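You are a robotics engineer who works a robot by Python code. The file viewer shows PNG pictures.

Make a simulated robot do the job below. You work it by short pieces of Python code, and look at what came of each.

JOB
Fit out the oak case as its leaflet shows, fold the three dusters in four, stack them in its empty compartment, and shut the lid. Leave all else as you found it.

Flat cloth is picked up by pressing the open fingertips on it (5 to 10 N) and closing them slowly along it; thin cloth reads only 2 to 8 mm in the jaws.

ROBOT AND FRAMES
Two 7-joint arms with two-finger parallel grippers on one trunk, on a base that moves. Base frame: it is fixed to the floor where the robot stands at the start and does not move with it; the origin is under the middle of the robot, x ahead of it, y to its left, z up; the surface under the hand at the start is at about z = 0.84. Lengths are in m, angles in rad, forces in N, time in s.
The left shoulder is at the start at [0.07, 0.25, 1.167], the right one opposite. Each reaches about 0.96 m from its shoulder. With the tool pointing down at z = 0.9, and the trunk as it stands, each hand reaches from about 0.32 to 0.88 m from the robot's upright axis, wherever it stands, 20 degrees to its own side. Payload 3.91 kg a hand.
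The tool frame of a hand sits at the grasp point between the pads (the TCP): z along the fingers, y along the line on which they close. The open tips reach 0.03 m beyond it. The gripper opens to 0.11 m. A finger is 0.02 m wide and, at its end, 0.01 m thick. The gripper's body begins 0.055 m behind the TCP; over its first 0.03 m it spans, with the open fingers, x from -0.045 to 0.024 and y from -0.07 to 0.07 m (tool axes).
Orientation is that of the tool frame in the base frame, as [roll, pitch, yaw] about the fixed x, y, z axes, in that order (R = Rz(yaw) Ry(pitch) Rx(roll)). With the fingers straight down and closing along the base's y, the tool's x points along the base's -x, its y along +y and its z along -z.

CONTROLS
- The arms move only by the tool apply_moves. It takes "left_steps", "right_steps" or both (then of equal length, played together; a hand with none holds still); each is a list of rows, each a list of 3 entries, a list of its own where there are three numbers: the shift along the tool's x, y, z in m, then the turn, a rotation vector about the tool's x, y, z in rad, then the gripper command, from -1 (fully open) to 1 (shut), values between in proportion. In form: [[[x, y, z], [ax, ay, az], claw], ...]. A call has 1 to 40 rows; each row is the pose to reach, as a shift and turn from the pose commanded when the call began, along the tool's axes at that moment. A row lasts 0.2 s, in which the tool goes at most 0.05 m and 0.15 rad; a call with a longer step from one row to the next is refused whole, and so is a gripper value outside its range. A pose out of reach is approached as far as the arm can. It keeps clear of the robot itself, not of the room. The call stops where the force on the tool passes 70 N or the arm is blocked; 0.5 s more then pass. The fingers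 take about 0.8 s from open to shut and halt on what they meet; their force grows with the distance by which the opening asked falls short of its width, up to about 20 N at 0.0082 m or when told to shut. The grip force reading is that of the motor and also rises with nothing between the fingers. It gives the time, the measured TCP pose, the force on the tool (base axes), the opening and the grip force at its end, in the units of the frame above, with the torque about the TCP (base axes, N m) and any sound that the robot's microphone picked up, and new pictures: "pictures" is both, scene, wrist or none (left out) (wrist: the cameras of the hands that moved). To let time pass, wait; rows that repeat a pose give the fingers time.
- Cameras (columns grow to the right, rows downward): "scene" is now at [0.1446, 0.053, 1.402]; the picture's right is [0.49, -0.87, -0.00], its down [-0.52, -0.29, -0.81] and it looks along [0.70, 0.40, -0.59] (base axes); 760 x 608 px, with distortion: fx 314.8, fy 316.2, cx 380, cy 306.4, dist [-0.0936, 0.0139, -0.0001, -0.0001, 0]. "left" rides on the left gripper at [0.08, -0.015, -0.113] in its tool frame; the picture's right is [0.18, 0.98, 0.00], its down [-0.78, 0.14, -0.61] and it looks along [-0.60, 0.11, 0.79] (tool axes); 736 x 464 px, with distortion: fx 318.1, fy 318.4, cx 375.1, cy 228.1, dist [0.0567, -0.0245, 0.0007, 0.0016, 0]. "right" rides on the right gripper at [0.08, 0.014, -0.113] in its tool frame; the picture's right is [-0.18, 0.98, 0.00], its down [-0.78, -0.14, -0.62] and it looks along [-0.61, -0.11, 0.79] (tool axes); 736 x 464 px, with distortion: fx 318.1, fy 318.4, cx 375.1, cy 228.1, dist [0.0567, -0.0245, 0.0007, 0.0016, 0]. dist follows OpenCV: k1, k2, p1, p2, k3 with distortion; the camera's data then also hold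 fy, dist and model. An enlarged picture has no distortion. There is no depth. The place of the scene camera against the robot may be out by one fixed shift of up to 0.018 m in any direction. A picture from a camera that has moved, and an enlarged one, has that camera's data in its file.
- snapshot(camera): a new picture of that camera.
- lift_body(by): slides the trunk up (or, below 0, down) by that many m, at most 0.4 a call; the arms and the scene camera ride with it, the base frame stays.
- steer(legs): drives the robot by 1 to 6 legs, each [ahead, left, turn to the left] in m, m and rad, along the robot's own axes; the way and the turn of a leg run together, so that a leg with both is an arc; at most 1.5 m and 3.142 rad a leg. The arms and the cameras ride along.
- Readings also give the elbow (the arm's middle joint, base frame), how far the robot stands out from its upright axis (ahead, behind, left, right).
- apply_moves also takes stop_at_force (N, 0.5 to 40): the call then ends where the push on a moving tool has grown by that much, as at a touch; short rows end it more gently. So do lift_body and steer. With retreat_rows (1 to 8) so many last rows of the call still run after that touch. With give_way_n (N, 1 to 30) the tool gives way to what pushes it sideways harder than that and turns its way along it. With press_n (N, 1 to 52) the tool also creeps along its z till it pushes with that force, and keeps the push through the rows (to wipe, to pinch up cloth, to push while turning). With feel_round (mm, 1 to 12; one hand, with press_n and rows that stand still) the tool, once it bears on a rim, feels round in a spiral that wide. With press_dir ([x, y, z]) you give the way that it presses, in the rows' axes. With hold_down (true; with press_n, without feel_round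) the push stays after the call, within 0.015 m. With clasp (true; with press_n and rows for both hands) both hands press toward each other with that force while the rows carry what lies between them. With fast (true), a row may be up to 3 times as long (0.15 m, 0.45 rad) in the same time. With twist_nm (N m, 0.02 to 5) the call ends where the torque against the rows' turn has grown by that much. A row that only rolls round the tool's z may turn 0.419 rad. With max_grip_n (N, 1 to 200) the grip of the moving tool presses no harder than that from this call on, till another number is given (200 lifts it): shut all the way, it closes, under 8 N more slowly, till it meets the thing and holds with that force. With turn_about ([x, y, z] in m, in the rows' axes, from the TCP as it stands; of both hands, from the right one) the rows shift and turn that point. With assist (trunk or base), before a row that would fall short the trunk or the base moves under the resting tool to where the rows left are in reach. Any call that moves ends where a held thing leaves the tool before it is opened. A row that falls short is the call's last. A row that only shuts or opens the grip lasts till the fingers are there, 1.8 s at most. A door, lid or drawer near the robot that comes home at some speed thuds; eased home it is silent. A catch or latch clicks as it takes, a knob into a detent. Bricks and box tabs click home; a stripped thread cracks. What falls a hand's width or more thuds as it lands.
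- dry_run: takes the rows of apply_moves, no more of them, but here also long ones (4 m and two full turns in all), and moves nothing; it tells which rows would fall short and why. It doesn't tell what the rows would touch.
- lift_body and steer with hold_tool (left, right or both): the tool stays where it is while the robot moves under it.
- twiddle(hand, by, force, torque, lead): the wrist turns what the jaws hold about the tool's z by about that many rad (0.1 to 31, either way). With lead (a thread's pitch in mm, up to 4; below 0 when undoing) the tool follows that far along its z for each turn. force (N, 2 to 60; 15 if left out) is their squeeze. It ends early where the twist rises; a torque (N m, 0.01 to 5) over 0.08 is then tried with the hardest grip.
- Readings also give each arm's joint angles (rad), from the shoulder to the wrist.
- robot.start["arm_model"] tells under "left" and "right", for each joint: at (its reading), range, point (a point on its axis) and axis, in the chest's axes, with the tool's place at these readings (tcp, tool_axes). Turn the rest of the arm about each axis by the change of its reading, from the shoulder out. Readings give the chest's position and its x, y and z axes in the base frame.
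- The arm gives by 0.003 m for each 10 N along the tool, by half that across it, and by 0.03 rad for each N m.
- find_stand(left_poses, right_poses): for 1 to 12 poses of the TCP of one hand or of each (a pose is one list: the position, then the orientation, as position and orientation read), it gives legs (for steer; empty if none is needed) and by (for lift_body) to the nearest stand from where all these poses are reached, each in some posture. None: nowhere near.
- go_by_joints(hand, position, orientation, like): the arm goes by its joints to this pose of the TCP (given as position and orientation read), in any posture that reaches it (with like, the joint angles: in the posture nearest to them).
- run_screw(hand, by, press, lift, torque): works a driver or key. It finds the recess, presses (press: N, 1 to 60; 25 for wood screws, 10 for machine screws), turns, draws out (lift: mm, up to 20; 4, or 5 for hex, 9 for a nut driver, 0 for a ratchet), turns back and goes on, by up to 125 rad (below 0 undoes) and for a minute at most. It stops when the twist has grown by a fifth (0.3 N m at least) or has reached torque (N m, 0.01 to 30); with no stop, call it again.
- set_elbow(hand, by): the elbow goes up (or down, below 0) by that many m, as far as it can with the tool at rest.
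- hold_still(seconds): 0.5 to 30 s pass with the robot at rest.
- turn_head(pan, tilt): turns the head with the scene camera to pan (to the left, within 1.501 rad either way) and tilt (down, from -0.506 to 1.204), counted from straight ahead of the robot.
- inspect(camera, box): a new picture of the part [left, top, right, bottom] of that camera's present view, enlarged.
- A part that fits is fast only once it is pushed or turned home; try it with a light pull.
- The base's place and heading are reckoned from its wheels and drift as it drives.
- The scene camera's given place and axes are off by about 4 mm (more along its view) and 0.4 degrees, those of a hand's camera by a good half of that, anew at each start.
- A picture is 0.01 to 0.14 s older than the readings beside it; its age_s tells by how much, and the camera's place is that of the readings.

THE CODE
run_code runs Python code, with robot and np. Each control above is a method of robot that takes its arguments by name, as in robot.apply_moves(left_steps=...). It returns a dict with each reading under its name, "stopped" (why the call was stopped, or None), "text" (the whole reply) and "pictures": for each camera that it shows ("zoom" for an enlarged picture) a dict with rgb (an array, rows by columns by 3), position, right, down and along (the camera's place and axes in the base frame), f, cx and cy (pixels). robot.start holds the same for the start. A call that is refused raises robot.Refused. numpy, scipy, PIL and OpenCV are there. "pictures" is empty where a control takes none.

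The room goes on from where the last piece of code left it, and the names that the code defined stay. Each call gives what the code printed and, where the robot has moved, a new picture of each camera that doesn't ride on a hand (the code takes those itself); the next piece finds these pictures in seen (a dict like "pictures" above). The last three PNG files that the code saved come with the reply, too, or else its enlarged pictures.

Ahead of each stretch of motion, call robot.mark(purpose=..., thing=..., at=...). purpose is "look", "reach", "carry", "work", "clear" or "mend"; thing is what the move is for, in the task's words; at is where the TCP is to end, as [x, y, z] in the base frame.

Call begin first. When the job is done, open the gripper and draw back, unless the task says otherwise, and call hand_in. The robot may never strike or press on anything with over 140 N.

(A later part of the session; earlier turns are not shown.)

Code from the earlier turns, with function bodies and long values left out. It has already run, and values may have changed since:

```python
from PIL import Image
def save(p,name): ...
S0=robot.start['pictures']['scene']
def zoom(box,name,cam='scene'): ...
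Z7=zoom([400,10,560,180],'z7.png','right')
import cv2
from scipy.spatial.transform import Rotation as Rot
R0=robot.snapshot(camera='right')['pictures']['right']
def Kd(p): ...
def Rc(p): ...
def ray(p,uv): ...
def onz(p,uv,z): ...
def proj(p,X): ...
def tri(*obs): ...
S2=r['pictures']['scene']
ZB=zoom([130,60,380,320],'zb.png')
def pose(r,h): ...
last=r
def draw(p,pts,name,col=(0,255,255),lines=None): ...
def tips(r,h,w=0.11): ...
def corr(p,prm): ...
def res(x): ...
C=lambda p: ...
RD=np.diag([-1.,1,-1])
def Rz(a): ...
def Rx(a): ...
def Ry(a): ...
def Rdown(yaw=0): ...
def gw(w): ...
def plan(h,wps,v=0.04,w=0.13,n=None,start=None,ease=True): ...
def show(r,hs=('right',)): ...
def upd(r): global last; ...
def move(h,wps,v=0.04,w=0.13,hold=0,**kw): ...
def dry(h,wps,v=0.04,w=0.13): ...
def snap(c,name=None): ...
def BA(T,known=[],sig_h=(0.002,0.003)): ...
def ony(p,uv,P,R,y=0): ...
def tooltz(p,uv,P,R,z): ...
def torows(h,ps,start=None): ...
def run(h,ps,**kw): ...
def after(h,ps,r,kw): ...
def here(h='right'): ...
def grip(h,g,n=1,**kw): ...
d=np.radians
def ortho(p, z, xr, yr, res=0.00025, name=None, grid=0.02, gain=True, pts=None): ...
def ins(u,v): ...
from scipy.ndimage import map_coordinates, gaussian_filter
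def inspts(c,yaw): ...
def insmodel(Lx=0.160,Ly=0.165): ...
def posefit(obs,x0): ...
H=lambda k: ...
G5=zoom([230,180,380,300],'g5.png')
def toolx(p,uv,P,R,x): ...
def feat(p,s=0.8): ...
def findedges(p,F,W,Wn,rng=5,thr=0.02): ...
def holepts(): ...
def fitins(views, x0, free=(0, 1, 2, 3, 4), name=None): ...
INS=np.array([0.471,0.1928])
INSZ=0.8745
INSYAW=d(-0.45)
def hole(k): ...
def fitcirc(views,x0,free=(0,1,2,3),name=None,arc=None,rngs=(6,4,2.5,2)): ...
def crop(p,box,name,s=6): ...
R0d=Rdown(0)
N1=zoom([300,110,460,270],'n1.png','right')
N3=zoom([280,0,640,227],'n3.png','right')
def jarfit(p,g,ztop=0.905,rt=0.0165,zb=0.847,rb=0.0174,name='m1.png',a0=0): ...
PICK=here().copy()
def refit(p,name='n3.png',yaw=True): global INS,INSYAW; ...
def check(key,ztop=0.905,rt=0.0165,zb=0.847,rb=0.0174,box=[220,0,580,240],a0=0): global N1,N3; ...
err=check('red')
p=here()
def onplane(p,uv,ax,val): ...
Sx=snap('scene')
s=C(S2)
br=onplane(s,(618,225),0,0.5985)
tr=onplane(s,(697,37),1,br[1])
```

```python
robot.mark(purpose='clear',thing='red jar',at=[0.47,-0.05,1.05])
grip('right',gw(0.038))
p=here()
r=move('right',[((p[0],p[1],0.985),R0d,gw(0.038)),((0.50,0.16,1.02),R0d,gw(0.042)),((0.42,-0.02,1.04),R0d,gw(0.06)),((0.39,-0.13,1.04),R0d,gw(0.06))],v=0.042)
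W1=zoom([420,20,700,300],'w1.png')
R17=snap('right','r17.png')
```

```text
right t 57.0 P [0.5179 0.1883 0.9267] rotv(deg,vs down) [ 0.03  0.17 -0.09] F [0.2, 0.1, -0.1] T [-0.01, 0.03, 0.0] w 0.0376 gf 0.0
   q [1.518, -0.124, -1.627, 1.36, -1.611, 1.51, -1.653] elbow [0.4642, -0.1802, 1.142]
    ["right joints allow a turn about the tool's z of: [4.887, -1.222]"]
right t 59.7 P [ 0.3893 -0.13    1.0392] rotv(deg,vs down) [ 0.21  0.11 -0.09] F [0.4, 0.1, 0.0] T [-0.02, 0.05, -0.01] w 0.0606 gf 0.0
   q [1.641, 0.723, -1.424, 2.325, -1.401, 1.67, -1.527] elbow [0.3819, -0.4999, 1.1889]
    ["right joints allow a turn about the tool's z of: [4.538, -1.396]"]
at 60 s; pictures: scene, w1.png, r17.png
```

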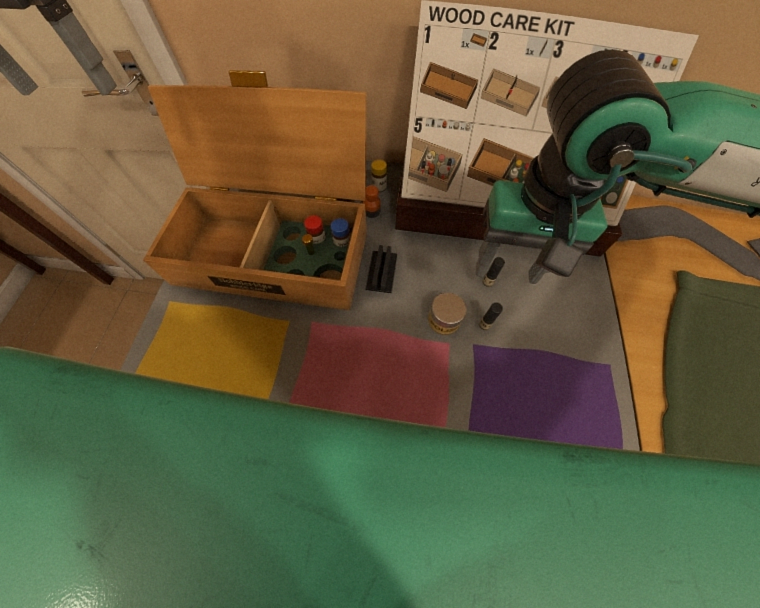

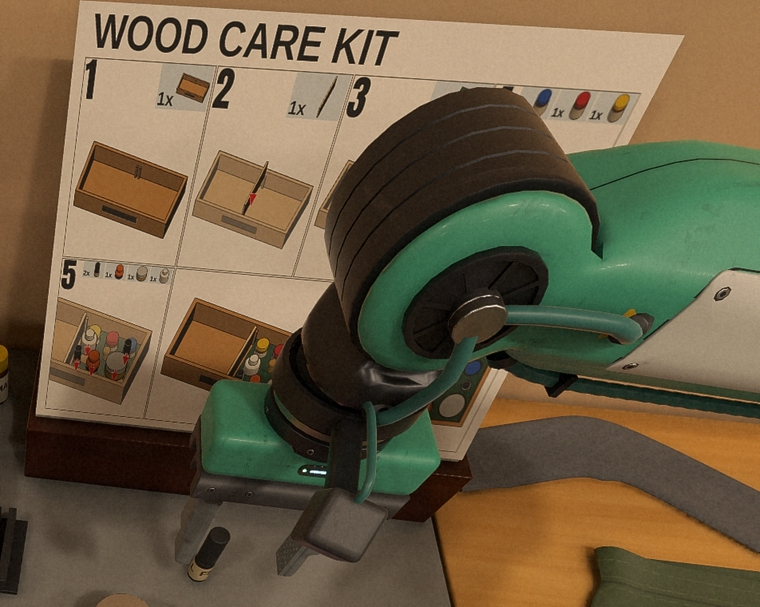

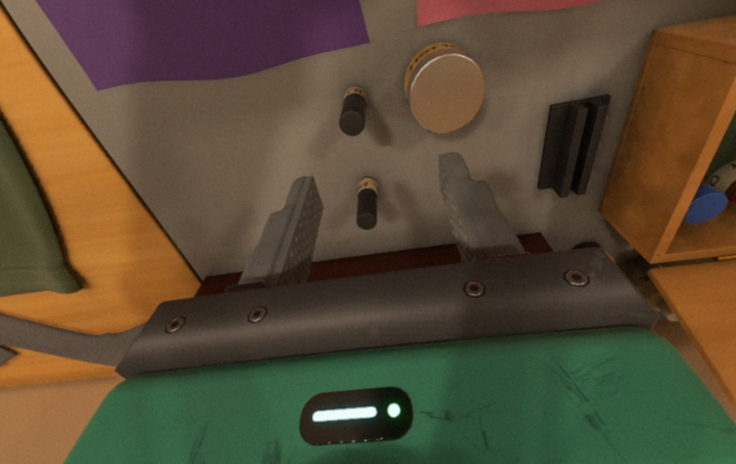

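```python
AM=robot.start['arm_model']
def fk(h,q,chest=None):
    m=AM[h];Rr=np.eye(3);t=np.zeros(3);pts=[];axs=[]
    for i in range(7):
        p=np.array(m['point'][i]);a=np.array(m['axis'][i]);a=a/np.linalg.norm(a)
        pts.append(Rr@p+t);axs.append(Rr@a)
        Ri=Rot.from_rotvec(a*(q[i]-m['at'][i])).as_matrix()
        t=t+Rr@(p-Ri@p);Rr=Rr@Ri
    tcp=Rr@np.array(m['tcp'])+t;Rt=Rr@np.array(m['tool_axes']).T
    cp,cA=chest if chest is not None else (np.array(last['chest position']),np.array(last['chest axes']).T)
    return np.array(pts)@cA.T+cp,np.array(axs)@cA.T,cA@tcp+cp,cA@Rt
pts,axs,tcp,Rt=fk('right',last['right_joint angles']);print(pts,tcp,here(),Rt)
def boxlines(x,y,z):
    c=[np.array([a,b,c_]) for a in x for b in y for c_ in z]
    return [(c[i],c[j]) for i in range(8) for j in range(i) if np.sum(c[i]!=c[j])==1]
def circ(c,a,r,n=24):
    a=a/np.linalg.norm(a);u=np.cross(a,[0.3,0.5,0.81]);u/=np.linalg.norm(u);v=np.cross(a,u)
    P=[c+r*(np.cos(t)*u+np.sin(t)*v) for t in np.linspace(0,2*np.pi,n+1)]
    return list(zip(P[:-1],P[1:]))
def wire(p,L,name):
    im=np.ascontiguousarray(p['rgb']).copy()
    for a,b in L:
        q=proj(p,[a,b])
        if np.all(np.abs(q)<5000): cv2.line(im,tuple((q[0]*16).astype(int)),tuple((q[1]*16).astype(int)),(255,255,0),1,cv2.LINE_AA,4)
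    Image.fromarray(im).save(name)
def handlines(P,R,sg=1):
    L=boxlines((-.04,.024),(-.06,.06),(-.105,-.055))+boxlines((.075,.11),(sg*.014-.017,sg*.014+.017),(-.14,-.10))
    L+=circ(np.array([0,0,-.125]),np.array([0,0,1.]),0.035)
    return [(P+R@a,P+R@b) for a,b in L]
P,R=pose(last,'right')
W=P-R[:,2]*0.19
L=handlines(P,R)+circ(W+axs[5]*0.035,axs[5],0.038)+circ(W-axs[5]*0.035,axs[5],0.038)+circ(W-(pts[5]-pts[4])*0.5,axs[4],0.042)
wire(C(W1),L,'w1.png')
wire(C(G5),handlines(np.array([0.466,0.1916,0.9358]),RD),'w2.png')
Pl,Rl=pose(robot.start,'left');ch0=(np.array(robot.start['chest position']),np.array(robot.start['chest axes']).T)
pl,al,_,_=fk('left',robot.start['left_joint angles'],ch0);W=Pl-Rl[:,2]*0.19
L=handlines(Pl,Rl,-1)+circ(W+al[5]*0.035,al[5],0.038)+circ(W-al[5]*0.035,al[5],0.038)+circ(W-(pl[5]-pl[4])*0.5,al[4],0.042)+circ(W-(pl[5]-pl[4])*0.9,al[4],0.042)
wire(C(S0),L,'w3.png'); Image.open('w3.png').crop((0,30,380,290)).resize((1140,780),Image.BICUBIC).save('w3.png')
```

```text
[[ 0.0691 -0.1755  1.1642]
 [ 0.0691 -0.2511  1.1642]
 [ 0.1589 -0.3305  1.1704]
 [ 0.3812 -0.5009  1.1889]
 [ 0.3957 -0.3827  1.2048]
 [ 0.3846 -0.1328  1.2311]
 [ 0.3847 -0.1325  1.1761]] [ 0.385  -0.1316  1.0411] [ 0.3893 -0.13    1.0392] [[-1.     -0.0002  0.002 ]
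 [-0.0002  1.      0.0059]
 [-0.0021  0.0058 -1.    ]]
at 60 s; pictures: w1.png, w2.png, w3.png
```

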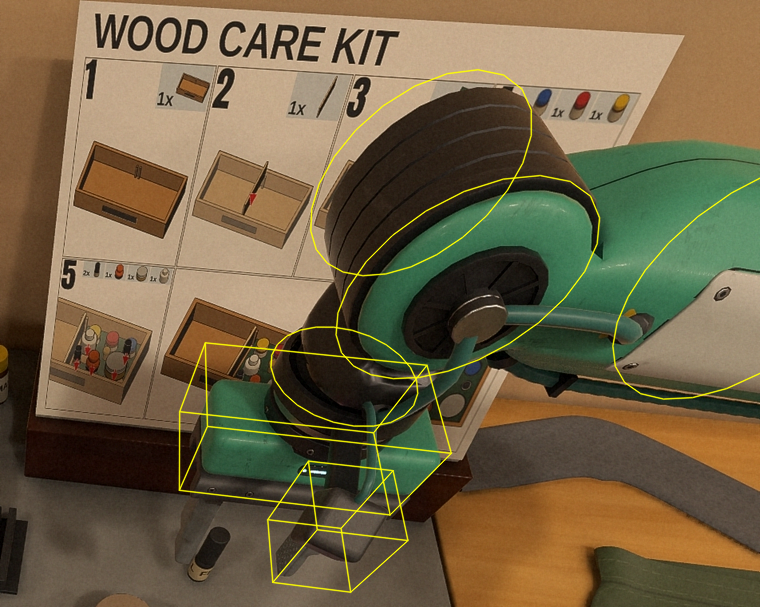

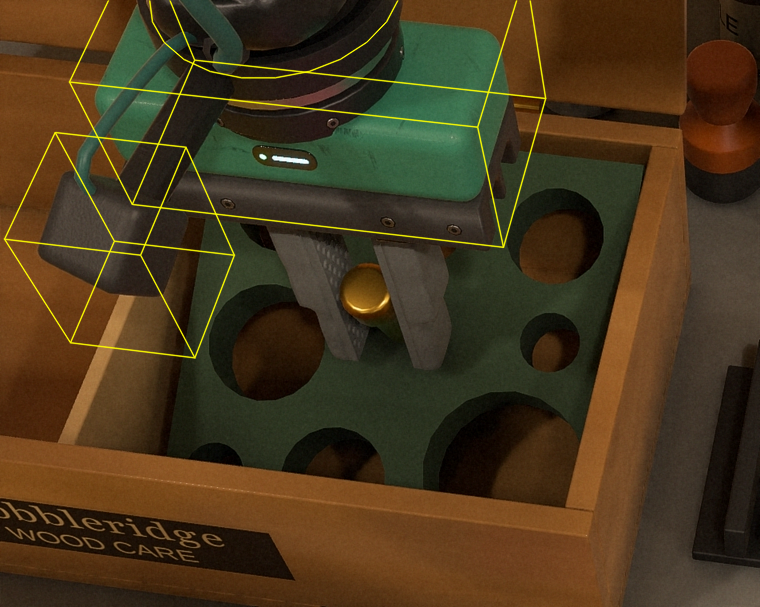

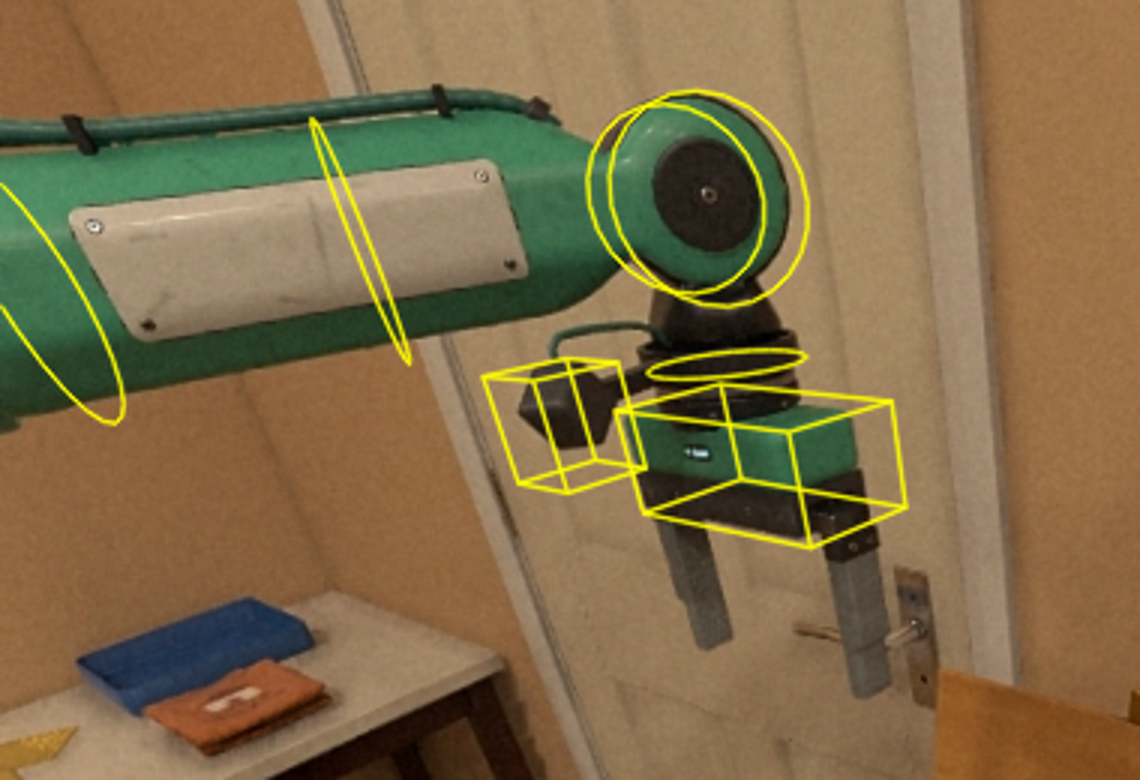

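```python
def sdbox(P,c,Rb,h):
    q=np.abs((P-c)@Rb)-h
    return np.linalg.norm(np.maximum(q,0),axis=-1)+np.minimum(q.max(-1),0)
def slab(a,b,y0,y1,t):
    # board from a=(x,z) to b, thickness t behind it
    a=np.array([a[0],0,a[1]]);b=np.array([b[0],0,b[1]]);u=(b-a);Ln=np.linalg.norm(u);u/=Ln
    n=np.array([u[2],0,-u[0]])
    return ((a+b)/2+n*t/2+np.array([0,(y0+y1)/2,0]),np.stack([n,[0,1,0],u],1),np.array([t/2,(y1-y0)/2,Ln/2]))
def abox(x,y,z): return (np.array([np.mean(x),np.mean(y),np.mean(z)]),np.eye(3),np.array([np.ptp(x),np.ptp(y),np.ptp(z)])/2)
OB={'lid':slab((0.564,0.933),(0.612,1.108),0.093,0.47,0.011),'tab':slab((0.606,1.108),(0.613,1.133),0.245,0.315,0.012),
'board':slab((0.5975,0.916),(0.754,1.185),-0.40,0.031,0.01),'stand':abox((0.58,0.79),(-0.41,0.038),(0.84,0.91)),
'wall':abox((0.79,1.0),(-1,1.5),(0,2)),'case':abox((0.379,0.563),(0.094,0.47),(0.84,0.932)),'table':abox((0,0.8),(-1,0.5),(0.7,0.845))}
ITEMS={'yellow':(0.699,0.088,0.018,0.905),'orange':(0.621,0.092,0.019,0.905),'white':(0.663,0.165,0.022,0.92)}
def boxpts(x,y,z,st=0.012):
    g=[np.linspace(a,b,max(2,int(np.ceil((b-a)/st))+1)) for a,b in(x,y,z)]
    P=np.stack(np.meshgrid(*g,indexing='ij'),-1).reshape(-1,3)
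    m=np.zeros(len(P),bool)
    for i,(a,b) in enumerate((x,y,z)): m|=np.isclose(P[:,i],a)|np.isclose(P[:,i],b)
    return P[m]
def handpts(h,w):
    sg=1 if h=='right' else -1
    P=[boxpts((-.045,.024),(-.06,.06),(-.105,-.055),0.008),boxpts((.072,.11),(sg*.014-.017,sg*.014+.017),(-.14,-.10)),boxpts((0.03,.08),(-.02,.02),(-.14,-.115))]
    for s in(-1,1):
        P.append(boxpts((-.01,.01),sorted((s*w/2,s*(w/2+.01))),(0,.03)));P.append(boxpts((-.01,.01),sorted((s*w/2,s*(w/2+.015))),(-.055,0)))
    P=np.vstack(P);r=np.zeros(len(P))
    zz=np.linspace(-.12,-.17,6);P=np.vstack([P,np.stack([0*zz,0*zz,zz],1),[[0,0,-.19]]]);r=np.r_[r,[0.037]*6,0.048]
    return P,r
def clear(P,r,items=()):
    o={k:float((sdbox(P,*b)-r).min()) for k,b in OB.items()}
    for k in items:
        x,y,rr,zt=ITEMS[k];a=np.hypot(P[:,0]-x,P[:,1]-y)-rr;b=P[:,2]-zt
        o[k]=float((np.hypot(np.maximum(a,0),np.maximum(b,0))+np.minimum(np.maximum(a,b),0)-r).min())
    k=min(o,key=o.get);return o[k],k
def Rt_(yaw,pitch,roll=0): return Rdown(d(yaw))@Ry(d(pitch))@Rx(d(roll))
print(Rt_(0,20)[:,2])
for k,z,w,oth in [('yellow',0.917,0.048,('orange','white')),('white',0.925,0.04,('orange',)),('orange',0.912,0.045,())]:
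    out=[]
    for h in('left','right'):
        HPt,Hr=handpts(h,w)
        for yaw in range(-180,180,10):
            for pit in range(-40,41,5):
                R=Rt_(yaw,pit);P=np.array([ITEMS[k][0],ITEMS[k][1],z])
                c,kk=clear(P+HPt@R.T,Hr,oth);out.append((round(c,4),kk,h,yaw,pit,(P-R[:,2]*0.19).round(3)))
    out.sort(key=lambda t:-t[0]);print(k)
    for o in out[:14]:print('  ',o)
```

```text
[-0.342   0.     -0.9397]
yellow
   (0.0239, 'orange', 'left', -100, -10, array([0.705, 0.12 , 1.104]))
   (0.0239, 'orange', 'right', -100, -10, array([0.705, 0.12 , 1.104]))
   (0.0234, 'orange', 'left', -100, -5, array([0.702, 0.104, 1.106]))
   (0.0234, 'orange', 'right', -100, -5, array([0.702, 0.104, 1.106]))
   (0.0232, 'wall', 'left', -100, -15, array([0.708, 0.136, 1.101]))
   (0.0232, 'wall', 'right', -100, -15, array([0.708, 0.136, 1.101]))
   (0.0229, 'orange', 'left', -110, -5, array([0.705, 0.104, 1.106]))
   (0.0225, 'orange', 'left', -90, -15, array([0.699, 0.137, 1.101]))
   (0.0225, 'orange', 'right', -90, -15, array([0.699, 0.137, 1.101]))
   (0.0222, 'board', 'left', -90, -10, array([0.699, 0.121, 1.104]))
   (0.0222, 'board', 'right', -90, -10, array([0.699, 0.121, 1.104]))
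   (0.0221, 'stand', 'left', -120, -5, array([0.707, 0.102, 1.106]))
   (0.0221, 'orange', 'left', -90, -20, array([0.699, 0.153, 1.096]))
   (0.0221, 'orange', 'right', -90, -20, array([0.699, 0.153, 1.096]))
white
   (0.0245, 'wall', 'left', 60, 35, array([0.717, 0.259, 1.081]))
   (0.0239, 'lid', 'left', 60, 30, array([0.71 , 0.247, 1.09 ]))
   (0.0226, 'lid', 'left', 70, 40, array([0.705, 0.28 , 1.071]))
   (0.0192, 'lid', 'left', 70, 35, array([0.7  , 0.267, 1.081]))
   (0.0187, 'lid', 'left', 60, 25, array([0.703, 0.235, 1.097]))
   (0.0179, 'wall', 'left', -120, -40, array([0.724, 0.271, 1.071]))
   (0.0179, 'wall', 'left', 50, 30, array([0.724, 0.238, 1.09 ]))
   (0.0179, 'wall', 'left', 60, 40, array([0.724, 0.271, 1.071]))
   (0.0166, 'lid', 'left', -130, -30, array([0.724, 0.238, 1.09 ]))
   (0.0165, 'board', 'right', -60, 25, array([0.703, 0.095, 1.097]))
   (0.0155, 'lid', 'left', 70, 30, array([0.695, 0.254, 1.09 ]))
   (0.0152, 'lid', 'left', -120, -35, array([0.717, 0.259, 1.081]))
   (0.0149, 'wall', 'right', -120, -35, array([0.717, 0.259, 1.081]))
   (0.0144, 'board', 'right', -50, 30, array([0.724, 0.092, 1.09 ]))
orange
   (0.0042, 'wall', 'left', -160, -40, array([0.736, 0.134, 1.058]))
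   (0.0028, 'board', 'left', -160, -35, array([0.723, 0.129, 1.068]))
   (0.0025, 'board', 'left', -170, -25, array([0.7  , 0.106, 1.084]))
   (0.0025, 'lid', 'left', -150, -40, array([0.727, 0.153, 1.058]))
   (0.0025, 'board', 'right', -170, -25, array([0.7  , 0.106, 1.084]))
   (0.0025, 'lid', 'right', -150, -40, array([0.727, 0.153, 1.058]))
   (0.0022, 'board', 'left', -170, -30, array([0.715, 0.108, 1.077]))
   (0.0021, 'lid', 'left', 40, 40, array([0.715, 0.171, 1.058]))
   (0.002, 'lid', 'left', 30, 40, array([0.727, 0.153, 1.058]))
   (0.001, 'board', 'left', -180, -30, array([0.716, 0.092, 1.077]))
   (0.001, 'board', 'left', -180, -25, array([0.701, 0.092, 1.084]))
   (0.001, 'board', 'left', -180, -20, array([0.686, 0.092, 1.091]))
   (0.001, 'board', 'right', -180, -30, array([0.716, 0.092, 1.077]))
   (0.001, 'board', 'right', -180, -25, array([0.701, 0.092, 1.084]))
at 60 s; pictures: none, as the robot has not moved
```

```python
OB['holder']=abox((0.42,0.52),(0.025,0.075),(0.84,0.872))
def search(k,zg,w,oth,dep=0.02,pits=range(-75,76,5),yaws=range(-180,180,5),hands=('left','right'),top=12):
    out=[]
    for h in hands:
        HPt,Hr=handpts(h,w)
        for yaw in yaws:
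            for pit in pits:
                R=Rt_(yaw,pit);P=np.array([ITEMS[k][0],ITEMS[k][1],zg])-R[:,2]*dep
                c,kk=clear(P+HPt@R.T,Hr,oth);out.append((round(c,4),kk,h,yaw,pit,(P-R[:,2]*0.19).round(3)))
    out.sort(key=lambda t:-t[0]);return out
o=search('orange',0.897,0.042,())
for t in o[:16]:print(t)
print()
for t in [t for t in o if abs(t[4])<=45][:10]:print(t)
print()
for t in [t for t in o if abs(t[4])<=55 and t[5][0]<0.6][:10]:print(t)
```

```text
(0.0207, 'lid', 'left', 60, 70, array([0.72 , 0.263, 0.969]))
(0.0207, 'lid', 'right', 60, 70, array([0.72 , 0.263, 0.969]))
(0.0196, 'wall', 'left', 60, 75, array([0.722, 0.268, 0.951]))
(0.0196, 'wall', 'right', 60, 75, array([0.722, 0.268, 0.951]))
(0.0176, 'wall', 'left', 50, 50, array([0.724, 0.215, 1.032]))
(0.0171, 'lid', 'left', 60, 65, array([0.716, 0.257, 0.986]))
(0.0171, 'lid', 'right', 60, 65, array([0.716, 0.257, 0.986]))
(0.0168, 'lid', 'left', 65, 75, array([0.707, 0.276, 0.951]))
(0.0168, 'lid', 'right', 65, 75, array([0.707, 0.276, 0.951]))
(0.0167, 'wall', 'left', 55, 60, array([0.725, 0.241, 1.002]))
(0.0159, 'lid', 'left', 55, 55, array([0.72 , 0.233, 1.017]))
(0.015, 'lid', 'right', 55, 60, array([0.725, 0.241, 1.002]))
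(0.0137, 'lid', 'left', 65, 70, array([0.704, 0.271, 0.969]))
(0.0137, 'lid', 'right', 65, 70, array([0.704, 0.271, 0.969]))
(0.0135, 'lid', 'left', 60, 60, array([0.712, 0.25 , 1.002]))
(0.0132, 'lid', 'left', 45, 45, array([0.726, 0.197, 1.045]))

(0.0132, 'lid', 'left', 45, 45, array([0.726, 0.197, 1.045]))
(0.0126, 'lid', 'left', 50, 45, array([0.716, 0.206, 1.045]))
(0.0083, 'lid', 'left', -145, -40, array([0.732, 0.169, 1.058]))
(0.0075, 'lid', 'left', 55, 45, array([0.706, 0.214, 1.045]))
(0.0072, 'wall', 'left', -140, -45, array([0.735, 0.187, 1.045]))
(0.0072, 'wall', 'left', 40, 45, array([0.735, 0.187, 1.045]))
(0.0066, 'lid', 'left', -150, -35, array([0.725, 0.152, 1.069]))
(0.0058, 'lid', 'left', 50, 40, array([0.708, 0.195, 1.058]))
(0.0053, 'lid', 'left', 45, 40, array([0.716, 0.187, 1.058]))
(0.0047, 'lid', 'left', 40, 40, array([0.724, 0.179, 1.058]))

(-0.0024, 'lid', 'left', 40, -55, array([ 0.489, -0.019,  1.017]))
(-0.0024, 'lid', 'right', 40, -55, array([ 0.489, -0.019,  1.017]))
(-0.0029, 'case', 'right', -145, 45, array([0.499, 0.007, 1.045]))
(-0.003, 'board', 'left', 45, -50, array([ 0.507, -0.022,  1.032]))
(-0.003, 'board', 'right', 45, -50, array([ 0.507, -0.022,  1.032]))
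(-0.0031, 'board', 'left', -135, 50, array([ 0.507, -0.022,  1.032]))
(-0.0031, 'board', 'right', -135, 50, array([ 0.507, -0.022,  1.032]))
(-0.0037, 'board', 'left', -130, 45, array([ 0.526, -0.022,  1.045]))
(-0.0037, 'board', 'right', -130, 45, array([ 0.526, -0.022,  1.045]))
(-0.0039, 'board', 'left', 50, -50, array([ 0.518, -0.031,  1.032]))
at 60 s; pictures: none, as the robot has not moved
```

```python
HINGE=np.array([0.563,0.933])
def setlid(al):
    a=d(al);u=np.array([-np.cos(a),np.sin(a)])
    OB['lid']=slab(HINGE,HINGE+u*0.183,0.093,0.47,0.011);OB['tab']=slab(HINGE+u*0.18,HINGE+u*0.208,0.245,0.315,0.008)
def elbow(h,W,sw=0):
    sg=-1 if h=='right' else 1
    cp=np.array(last['chest position']);cA=np.array(last['chest axes']).T
    S=cp+cA@np.array([0.0658,sg*0.25,0]);v=W-S;L=np.linalg.norm(v);v=v/L
    a=(0.40**2-0.37**2+L*L)/(2*L);rr=np.sqrt(max(0.40**2-a*a,0))
    o=np.cross([0,0,1.],v)*sg;o/=np.linalg.norm(o);u=np.cross(v,o)*sg
    if u[2]<0:u=-u
    return S+v*a+rr*(o*np.cos(d(sw))+u*np.sin(d(sw))),L
HPC={}
def armclear(h,P,R,w,items=(),sw=0,held=None):
    if (h,w) not in HPC: HPC[(h,w)]=handpts(h,w)
    HPt,Hr=HPC[(h,w)];W=P-R[:,2]*0.19;E,L=elbow(h,W,sw)
    t=np.linspace(0.1,1,16)[:,None]
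    PP=np.vstack([P+HPt@R.T,W+(E-W)*t]);rr=np.r_[Hr,np.full(16,0.047)]
    if held:
        zz=np.linspace(held[0],held[1],6);PP=np.vstack([PP,P-np.outer(zz,[0,0,1])]);rr=np.r_[rr,[held[2]]*6]
    return clear(PP,rr,items)+(round(L,3),)
print(elbow('right',np.array([0.5179,0.1883,1.1167])),elbow('right',np.array([0.3893,-0.13,1.229])))
for al in (105,90,80,70,60):
    setlid(al);print('lid',al)
    for k,z,w,oth in [('yellow',0.917,0.048,('orange','white')),('white',0.925,0.04,('orange',)),('orange',0.912,0.045,())]:
        out=[]
        for yaw in range(-180,60,10):
            for pit in range(-20,21,5):
                R=Rt_(yaw,pit);P=np.array([ITEMS[k][0],ITEMS[k][1],z])
                c=armclear('right',P,R,w,oth);out.append((round(c[0],4),c[1],c[2],yaw,pit))
        out.sort(key=lambda t:-t[0]);print('  ',k,out[:3],[t for t in out if t[4]==0][:2])
```

```text
(array([ 0.4617, -0.1767,  1.139 ]), np.float64(0.6285178315927532)) (array([ 0.3792, -0.4989,  1.2027]), np.float64(0.3477743729748591))
lid 105
   yellow [(0.0045, 'board', np.float64(0.725), -90, -5), (0.0041, 'lid', np.float64(0.722), -80, -5), (0.0033, 'board', np.float64(0.684), 30, -10)] [(-0.0057, 'board', np.float64(0.717), -130, 0), (-0.0057, 'board', np.float64(0.717), -120, 0)]
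   white [(0.0011, 'lid', np.float64(0.735), -50, 20), (0.0006, 'lid', np.float64(0.724), -60, 20), (-0.001, 'lid', np.float64(0.713), -70, 20)] [(-0.0353, 'lid', np.float64(0.726), -180, 0), (-0.0353, 'lid', np.float64(0.726), -170, 0)]
   orange [(0.0006, 'lid', np.float64(0.713), -170, -20), (-0.0019, 'board', np.float64(0.709), -180, -20), (-0.0025, 'lid', np.float64(0.713), 10, 20)] [(-0.0464, 'lid', np.float64(0.652), -180, 0), (-0.0464, 'lid', np.float64(0.652), -170, 0)]
lid 90
   yellow [(0.0174, 'lid', np.float64(0.749), -100, -15), (0.0166, 'lid', np.float64(0.742), -90, -15), (0.0153, 'board', np.float64(0.733), -90, -10)] [(-0.0057, 'board', np.float64(0.717), -130, 0), (-0.0057, 'board', np.float64(0.717), -120, 0)]
   white [(0.0232, 'lid', np.float64(0.715), -70, 15), (0.023, 'board', np.float64(0.732), -50, 15), (0.0222, 'board', np.float64(0.724), -60, 15)] [(-0.0138, 'lid', np.float64(0.726), -180, 0), (-0.0138, 'lid', np.float64(0.726), -170, 0)]
   orange [(0.0029, 'lid', np.float64(0.646), -70, 10), (0.002, 'board', np.float64(0.698), -170, -15), (0.0016, 'board', np.float64(0.713), -170, -20)] [(-0.001, 'lid', np.float64(0.652), -180, 0), (-0.001, 'lid', np.float64(0.652), 20, 0)]
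lid 80
   yellow [(0.0225, 'orange', np.float64(0.742), -90, -15), (0.0224, 'board', np.float64(0.749), -100, -15), (0.0221, 'orange', np.float64(0.75), -90, -20)] [(-0.0057, 'board', np.float64(0.717), -130, 0), (-0.0057, 'board', np.float64(0.717), -120, 0)]
   white [(0.036, 'lid', np.float64(0.718), -70, 10), (0.0358, 'orange', np.float64(0.724), -60, 10), (0.0351, 'lid', np.float64(0.713), -80, 10)] [(0.012, 'lid', np.float64(0.726), -180, 0), (0.012, 'lid', np.float64(0.726), -170, 0)]
   orange [(0.0118, 'lid', np.float64(0.717), 40, 20), (0.008, 'lid', np.float64(0.701), 40, 15), (0.0052, 'lid', np.float64(0.715), 50, 20)] [(0.0031, 'lid', np.float64(0.652), -60, 0), (0.001, 'board', np.float64(0.652), -180, 0)]
lid 70
   yellow [(0.0225, 'orange', np.float64(0.742), -90, -15), (0.0224, 'board', np.float64(0.749), -100, -15), (0.0221, 'orange', np.float64(0.75), -90, -20)] [(-0.0057, 'board', np.float64(0.717), -130, 0), (-0.0057, 'board', np.float64(0.717), -120, 0)]
   white [(0.0412, 'lid', np.float64(0.716), -90, 5), (0.041, 'lid', np.float64(0.719), -80, 5), (0.0397, 'lid', np.float64(0.708), -90, 10)] [(0.0381, 'lid', np.float64(0.726), -90, 0), (0.0381, 'lid', np.float64(0.726), -80, 0)]
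   orange [(0.0165, 'stand', np.float64(0.717), 40, 20), (0.0129, 'board', np.float64(0.701), 40, 15), (0.0114, 'lid', np.float64(0.715), 50, 20)] [(0.0064, 'lid', np.float64(0.652), -60, 0), (0.0021, 'board', np.float64(0.652), -170, 0)]
lid 60
   yellow [(0.0225, 'orange', np.float64(0.742), -90, -15), (0.0224, 'board', np.float64(0.749), -100, -15), (0.0221, 'orange', np.float64(0.75), -90, -20)] [(-0.0057, 'board', np.float64(0.717), -130, 0), (-0.0057, 'board', np.float64(0.717), -120, 0)]
   white [(0.0463, 'wall', np.float64(0.742), 50, 5), (0.0451, 'orange', np.float64(0.726), -90, 0), (0.0451, 'lid', np.float64(0.716), -90, 5)] [(0.0451, 'orange', np.float64(0.726), -90, 0), (0.0412, 'lid', np.float64(0.726), -100, 0)]
   orange [(0.0168, 'lid', np.float64(0.715), 50, 20), (0.0165, 'stand', np.float64(0.717), 40, 20), (0.0136, 'lid', np.float64(0.699), 50, 15)] [(0.0092, 'lid', np.float64(0.652), -60, 0), (0.0054, 'board', np.float64(0.652), -50, 0)]
at 60 s; pictures: none, as the robot has not moved
```

```python
setlid(105)
def lidpose(al,rad=0.178,y=0.42,off=0.005):
    a=d(al);u=np.array([-np.cos(a),np.sin(a)]);n=np.array([np.sin(a),np.cos(a)])
    q=HINGE+u*rad+n*off
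    return np.array([q[0],y,q[1]]),Ry(d(al-90))@Rdown(d(-90))
Pl,Rl=lidpose(105,0.235)
wps=[(Pl,Rl,gw(0.05))]
dry('left',wps+[(lidpose(a)[0],lidpose(a)[1],gw(0.015)) for a in (105,90,75,60,48)])
robot.mark(purpose='reach',thing='lid',at=lidpose(105)[0].tolist())
r=move('left',wps,v=0.04,w=0.135)
L1=snap('left','l1.png')
```

```text
every row is in reach
left t 63.8 P [0.6268 0.4196 1.1598] rotv(deg,vs down) [-11.51  11.74 -89.25] F [4.7, -0.8, 0.3] T [0.03, 0.55, -0.17] w 0.0491 gf 0.0
   q [-0.846, 2.414, 0.771, 1.243, 2.215, -1.758, -1.279] elbow [0.3101, 0.5049, 1.3569]
    ["left joints allow a turn about the tool's z of: [1.745, -4.363]"]
at 64 s; pictures: scene, l1.png
```

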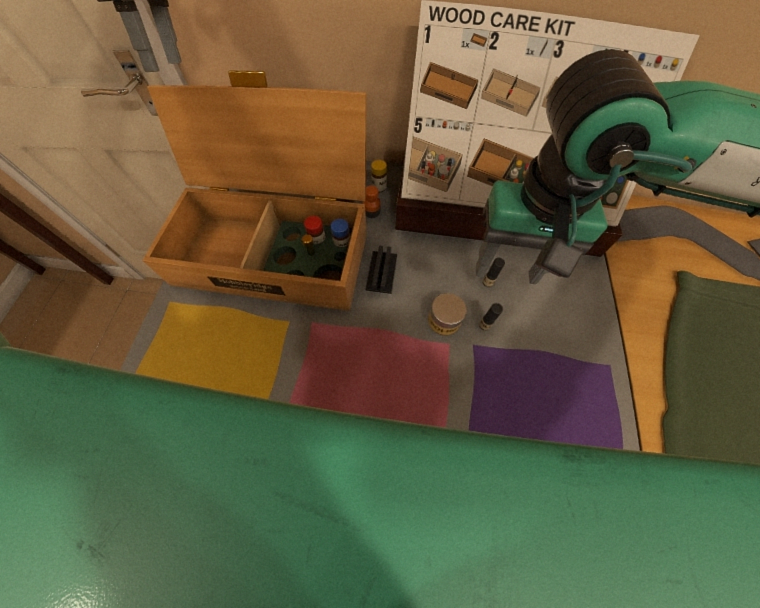

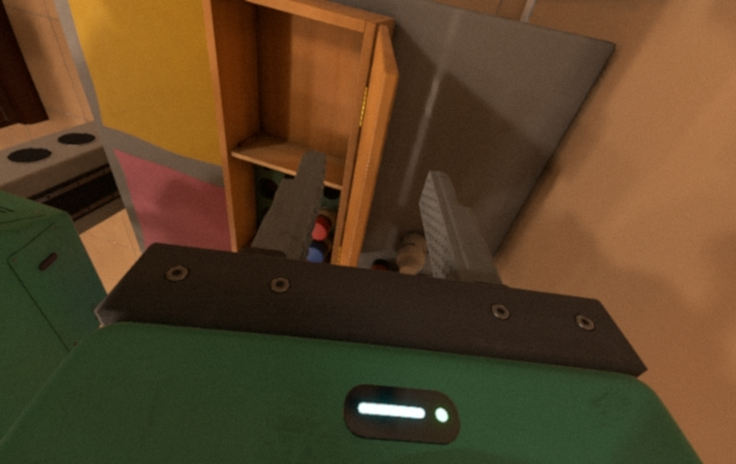

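```python
r=upd(robot.hold_still(seconds=0.5));show(last,('left',))
U1=zoom([320,0,460,88],'u1.png','left')
U2=zoom([320,190,460,280],'u2.png','left')
```

```text
left t 64.3 P [0.627  0.4197 1.1596] rotv(deg,vs down) [-11.55  11.79 -89.24] F [4.6, -0.7, 0.8] T [0.02, 0.51, -0.17] w 0.0491 gf 0.1
   q [-0.848, 2.414, 0.771, 1.241, 2.215, -1.758, -1.281] elbow [0.311, 0.505, 1.3569]
at 64 s; pictures: scene, u1.png, u2.png
```

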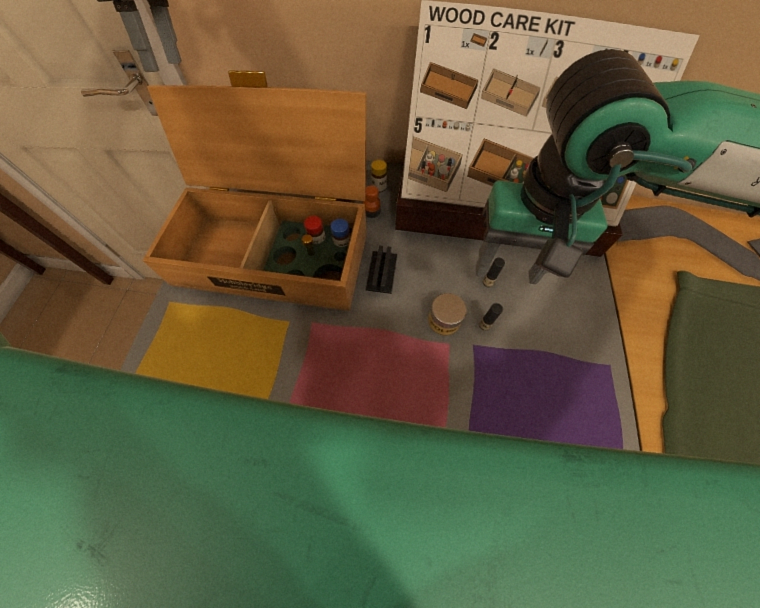

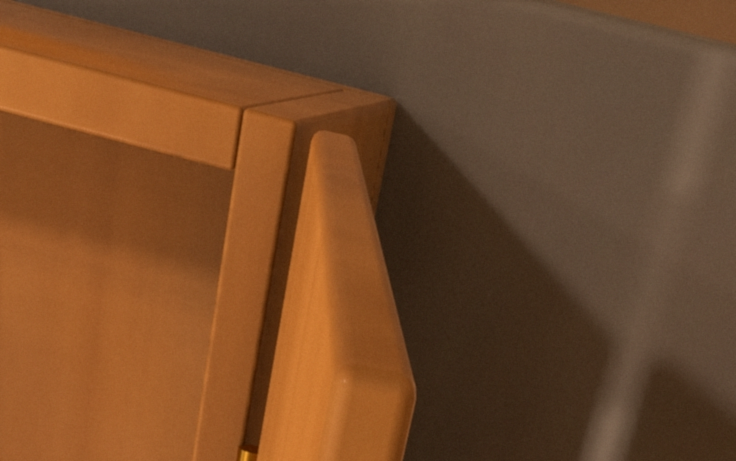

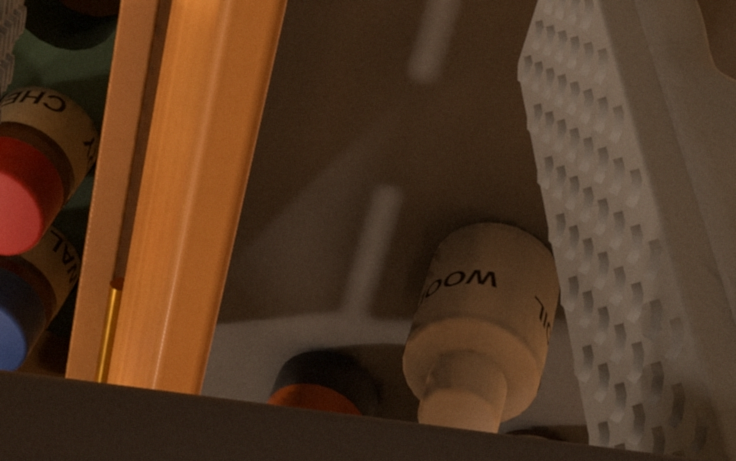

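```python
print('case BL out',onz(U1,(295,122),0.931),'in',onz(U1,(234,168),0.931))
yl=onz(U1,(295,122),0.931)[1]
print('lid bottom in/out',onplane(U1,(312,132),1,yl),onplane(U1,(352,136),1,yl))
print('lid top in/out',onplane(U1,(340,374),1,yl),onplane(U1,(414,386),1,yl))
sC=C(snap('scene'));U3=zoom([130,60,260,200],'u3.png')
print('barrel',onz(U1,(248,450),0.934),onz(U2,(116,285),0.934))
_=ortho(U2,0.847,(0.58,0.74),(0.06,0.22),name='o1.png')
```

```text
case BL out [0.5592 0.4658 0.931 ] in [0.5494 0.4567 0.931 ]
lid bottom in/out [0.5645 0.4658 0.9395] [0.5697 0.4658 0.9309]
lid top in/out [0.611  0.4658 1.1122] [0.6173 0.4658 1.1094]
barrel [0.5608 0.4113 0.934 ] [0.5588 0.1921 0.934 ]
at 64 s; pictures: u3.png, o1.png
```

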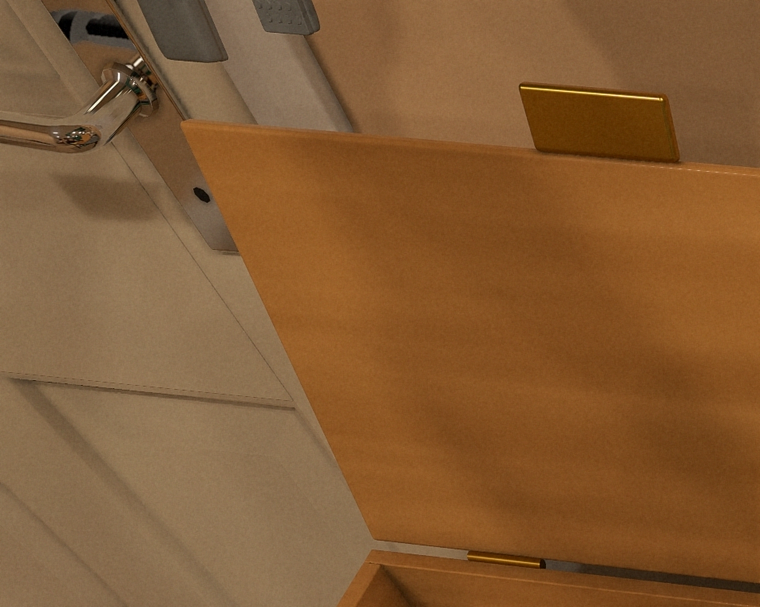

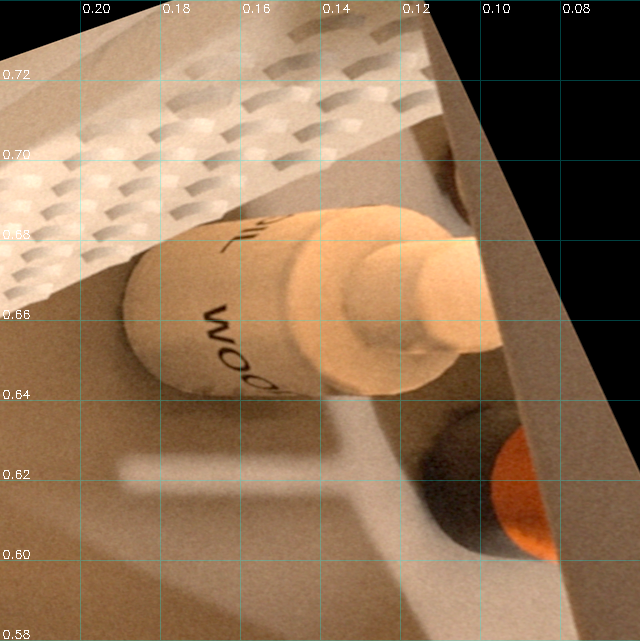

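```python
HINGE=np.array([0.5608,0.934])
ITEMS['white']=(0.6625,0.168,0.022,0.92);ITEMS['orange']=(0.62,0.094,0.019,0.905)
def setlid(al):
    a=d(al);u=np.array([-np.cos(a),np.sin(a)]);n=np.array([np.sin(a),np.cos(a)])
    OB['lid']=slab(HINGE+n*0.001,HINGE+u*0.186+n*0.001,0.093,0.47,0.010);OB['tab']=slab(HINGE+u*0.18,HINGE+u*0.21,0.245,0.315,0.008)
def lidpose(al,rad=0.18,y=0.42,off=0.0058):
    a=d(al);u=np.array([-np.cos(a),np.sin(a)]);n=np.array([np.sin(a),np.cos(a)])
    q=HINGE+u*rad+n*off
    return np.array([q[0],y,q[1]]),Ry(d(al-90))@Rdown(d(-90))
LID=105.
r=move('left',[(*lidpose(105,0.205),gw(0.035)),(*lidpose(105),gw(0.022))],v=0.03)
grip('left',gw(0.014))
L2=snap('left','l2.png')
def pathclear(h,ps,lids,w,items=(),held=None):
    o=[]
    for (p,R,g),al in zip(ps,lids):
        setlid(al);c=armclear(h,p,R,w,items,held=held);o.append('%d:%s'%(round(c[0]*1000),c[1]))
    print(len(ps),' '.join(o),'Lend',c[2])
def lidseq(a0,a1,N,i0=0,i1=None):
    i1=N if i1 is None else i1
    s=np.clip((np.arange(1,N+1)-i0)/(i1-i0),0,1);s=0.5*s+0.5*(3*s*s-2*s**3)
    return a0+(a1-a0)*s
RY=Rt_(-92,-13)
wpsR=[((0.53,-0.085,1.07),Rt_(-50,-5),gw(0.055)),((0.615,0.0,1.085),Rt_(-85,-10),gw(0.05)),((0.665,0.10,1.06),RY,gw(0.05)),((0.697,0.108,0.995),RY,gw(0.05))]
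psR=plan('right',wpsR,v=0.035,w=0.12);lids=lidseq(105,78,len(psR),0,8)
pathclear('right',psR,lids,0.05,('yellow','orange','white'))
print(robot.dry_run(right_steps=torows('right',psR))['text'])
```

```text
left t 65.1 P [0.6135 0.4196 1.1069] rotv(deg,vs down) [-11.55  11.79 -89.24] F [4.9, -0.9, 0.1] T [0.03, 0.58, -0.18] w 0.0221 gf 0.0
   q [-0.876, 2.36, 0.747, 1.358, 2.18, -1.66, -1.237] elbow [0.305, 0.522, 1.3408]
    ["left joints allow a turn about the tool's z of: [1.745, -4.363]"]
left t 65.6 P [0.6127 0.4198 1.1067] rotv(deg,vs down) [-11.69  11.83 -89.24] F [4.8, -0.9, 0.2] T [0.05, 0.56, -0.18] w 0.0141 gf 0.1
   q [-0.874, 2.358, 0.747, 1.36, 2.18, -1.66, -1.236] elbow [0.3041, 0.5231, 1.3408]
    ["left joints allow a turn about the tool's z of: [1.745, -4.363]"]
19 167:table 172:table 163:stand 150:stand 136:board 119:board 104:board 88:lid 66:lid 54:lid 49:board 37:board 25:board 10:board 19:board 32:board 40:board 38:wall 31:wall Lend 0.745
every row is in reach
at 66 s; pictures: scene, l2.png
```

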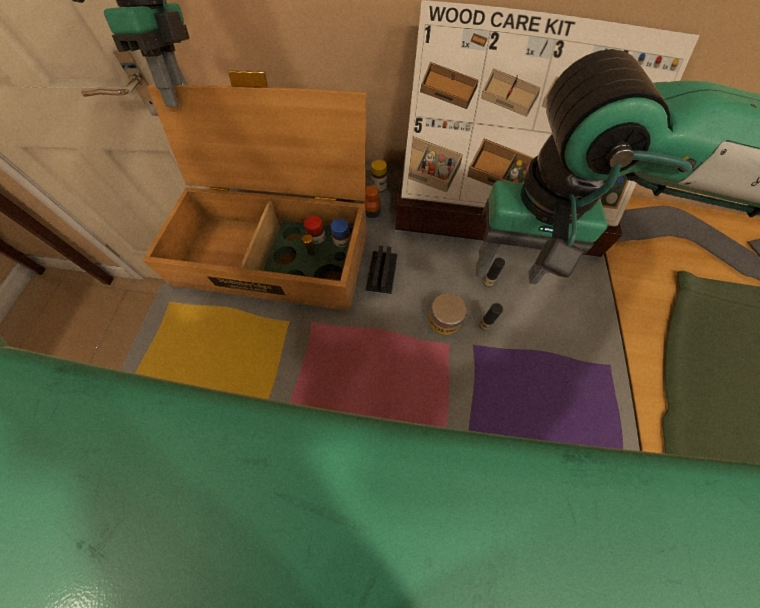

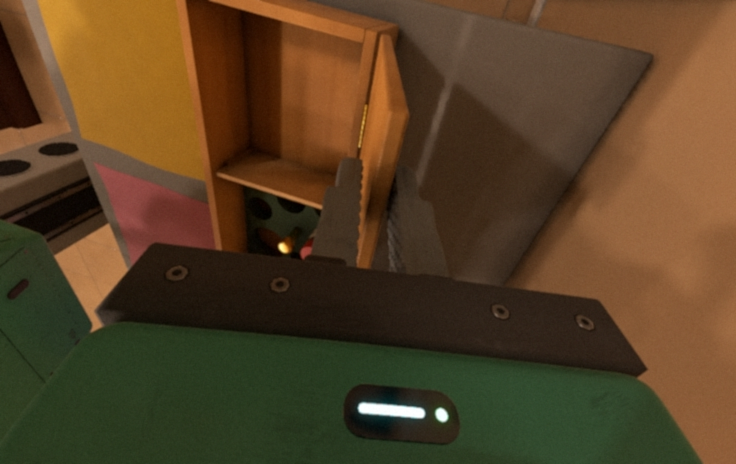

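```python
def run2(psL,psR,**kw):
    r=robot.apply_moves(left_steps=torows('left',psL),right_steps=torows('right',psR),**kw);upd(r)
    after('left',psL,r,kw);after('right',psR,r,kw);show(last,('left','right'));return r
def lidrows(lids,g=gw(0.014)): return [(*lidpose(a),g) for a in lids]
wpsR=[((0.51,-0.085,1.07),Rt_(-50,-5),gw(0.055)),((0.585,-0.01,1.09),Rt_(-82,-10),gw(0.05))]
psR=plan('right',wpsR,v=0.035,w=0.125);lids=lidseq(105,78,len(psR),0,10)
pathclear('right',psR,lids,0.05,('yellow','orange','white'))
robot.mark(purpose='reach',thing='yellow jar (left hand tips the lid out of the way)',at=[0.699,0.092,0.917])
r=run2(lidrows(lids),psR);LID=78.
R18=snap('right','r18.png')
```

```text
13 167:table 171:table 168:stand 156:stand 147:board 132:board 118:board 104:lid 72:lid 53:lid 49:lid 53:lid 53:board Lend 0.589
left t 68.7 P [0.53   0.4198 1.1114] rotv(deg,vs down) [  9.26  -9.41 -89.45] F [4.6, -0.8, 0.4] T [-0.01, 0.53, -0.11] w 0.0141 gf 0.1
   q [-0.536, 1.979, 0.688, 1.939, 1.813, -1.375, -0.951] elbow [0.1698, 0.6119, 1.3021]
right t 68.7 P [ 0.5856 -0.0109  1.0902] rotv(deg,vs down) [ -6.94  -7.96 -81.7 ] F [-0.5, -0.4, 0.0] T [0.07, -0.06, 0.01] w 0.0517 gf 0.0
   q [1.829, 0.248, -1.613, 1.524, -1.396, 1.756, -0.445] elbow [0.4501, -0.329, 1.2631]
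    ["left joints allow a turn about the tool's z of: [1.92, -4.363]", "right joints allow a turn about the tool's z of: [3.491, -2.443]"]
at 69 s; pictures: scene, r18.png
```

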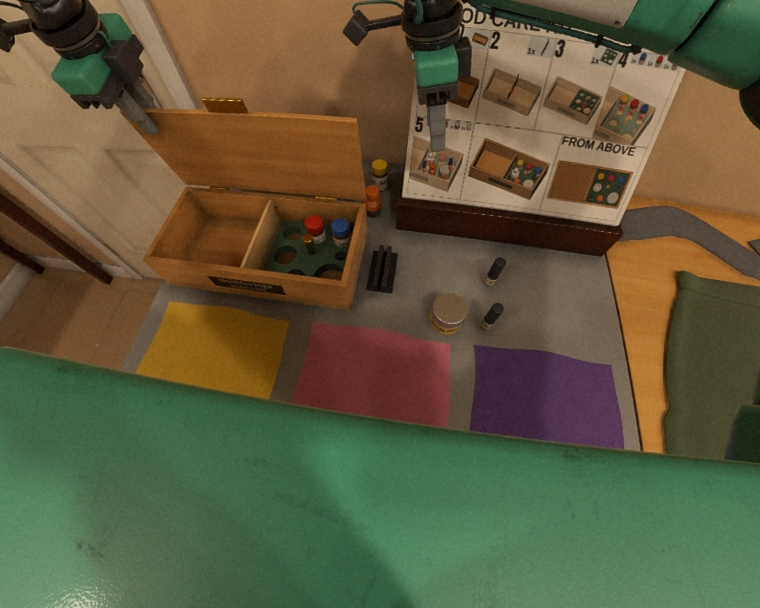

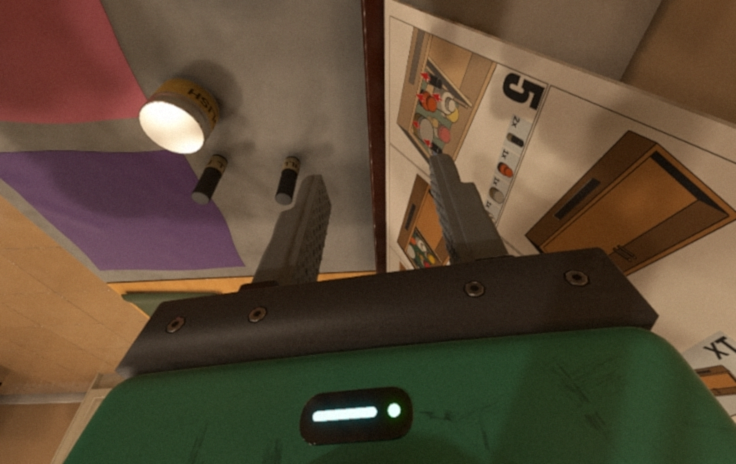

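```python
print([onplane(R18,uv,1,0.030) for uv in [(392,1),(620,81),(735,121)]])
wpsR=[((0.615,0.06,1.088),Rt_(-88,-12),gw(0.05)),((0.66,0.11,1.06),RY,gw(0.05)),((0.698,0.108,0.99),RY,gw(0.05))]
psR=plan('right',wpsR,v=0.03,w=0.125)
pathclear('right',psR,[LID]*40,0.05,('yellow','orange','white'))
r=run('right',psR)
R19=snap('right','r19.png')
```

```text
[array([0.6025, 0.03  , 0.9342]), array([0.6807, 0.03  , 1.0665]), array([0.6996, 0.03  , 1.0979])]
9 48:board 38:lid 27:lid 37:board 43:board 45:board 46:board 36:wall 30:wall Lend 0.745
right t 71.0 P [0.6979 0.1096 0.9907] rotv(deg,vs down) [-10.69 -10.   -91.58] F [-0.5, -0.4, 0.4] T [0.07, -0.07, 0.0] w 0.0517 gf 0.1
   q [1.658, -0.262, -1.738, 0.649, -1.504, 1.705, -0.641] elbow [0.45, -0.1269, 1.1929]
    ["right joints allow a turn about the tool's z of: [3.665, -2.269]"]
at 71 s; pictures: scene, r19.png
```

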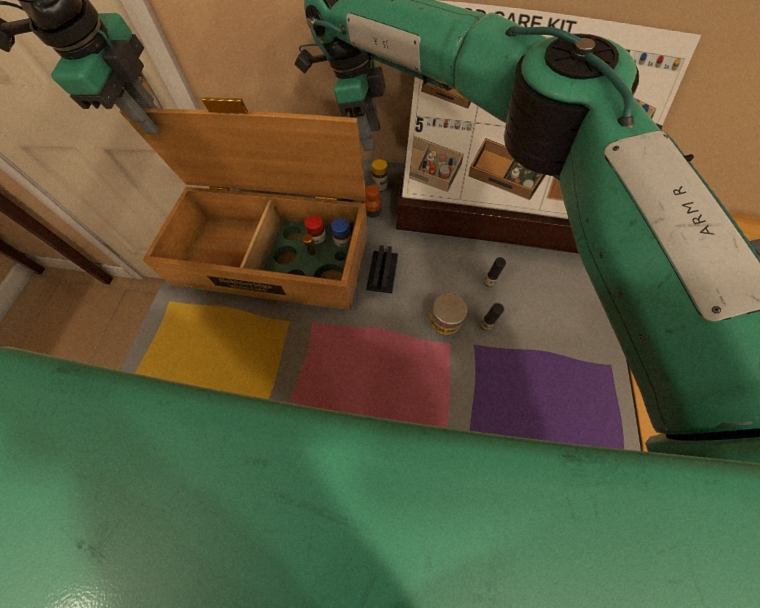

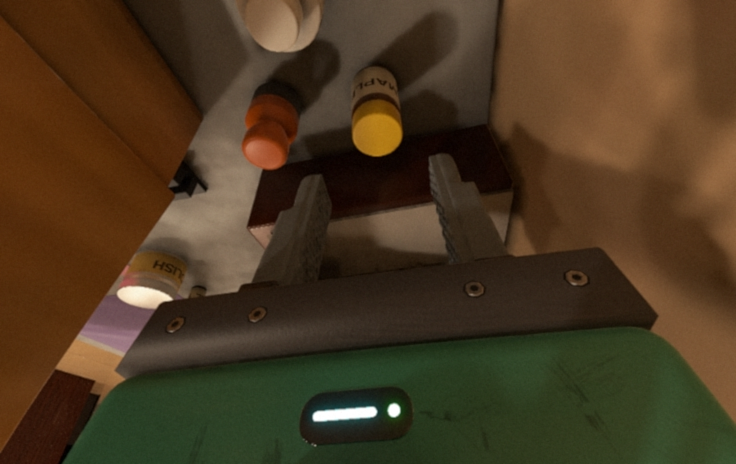

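```python
M1=zoom([310,50,440,170],'m1.png','right')
xt,xq=jarfit(M1,(0.699,0.089),a0=-np.pi/2)
V1=zoom([200,60,340,180],'v1.png','right')
V2=zoom([215,0,345,82],'v2.png','right')
```

```text
circle [0.6979 0.0889 0.905  0.0165] med 0.28 50
circle [0.6977 0.0888 0.847  0.0174] med 0.16 49
at 71 s; pictures: m1.png, v1.png, v2.png
```

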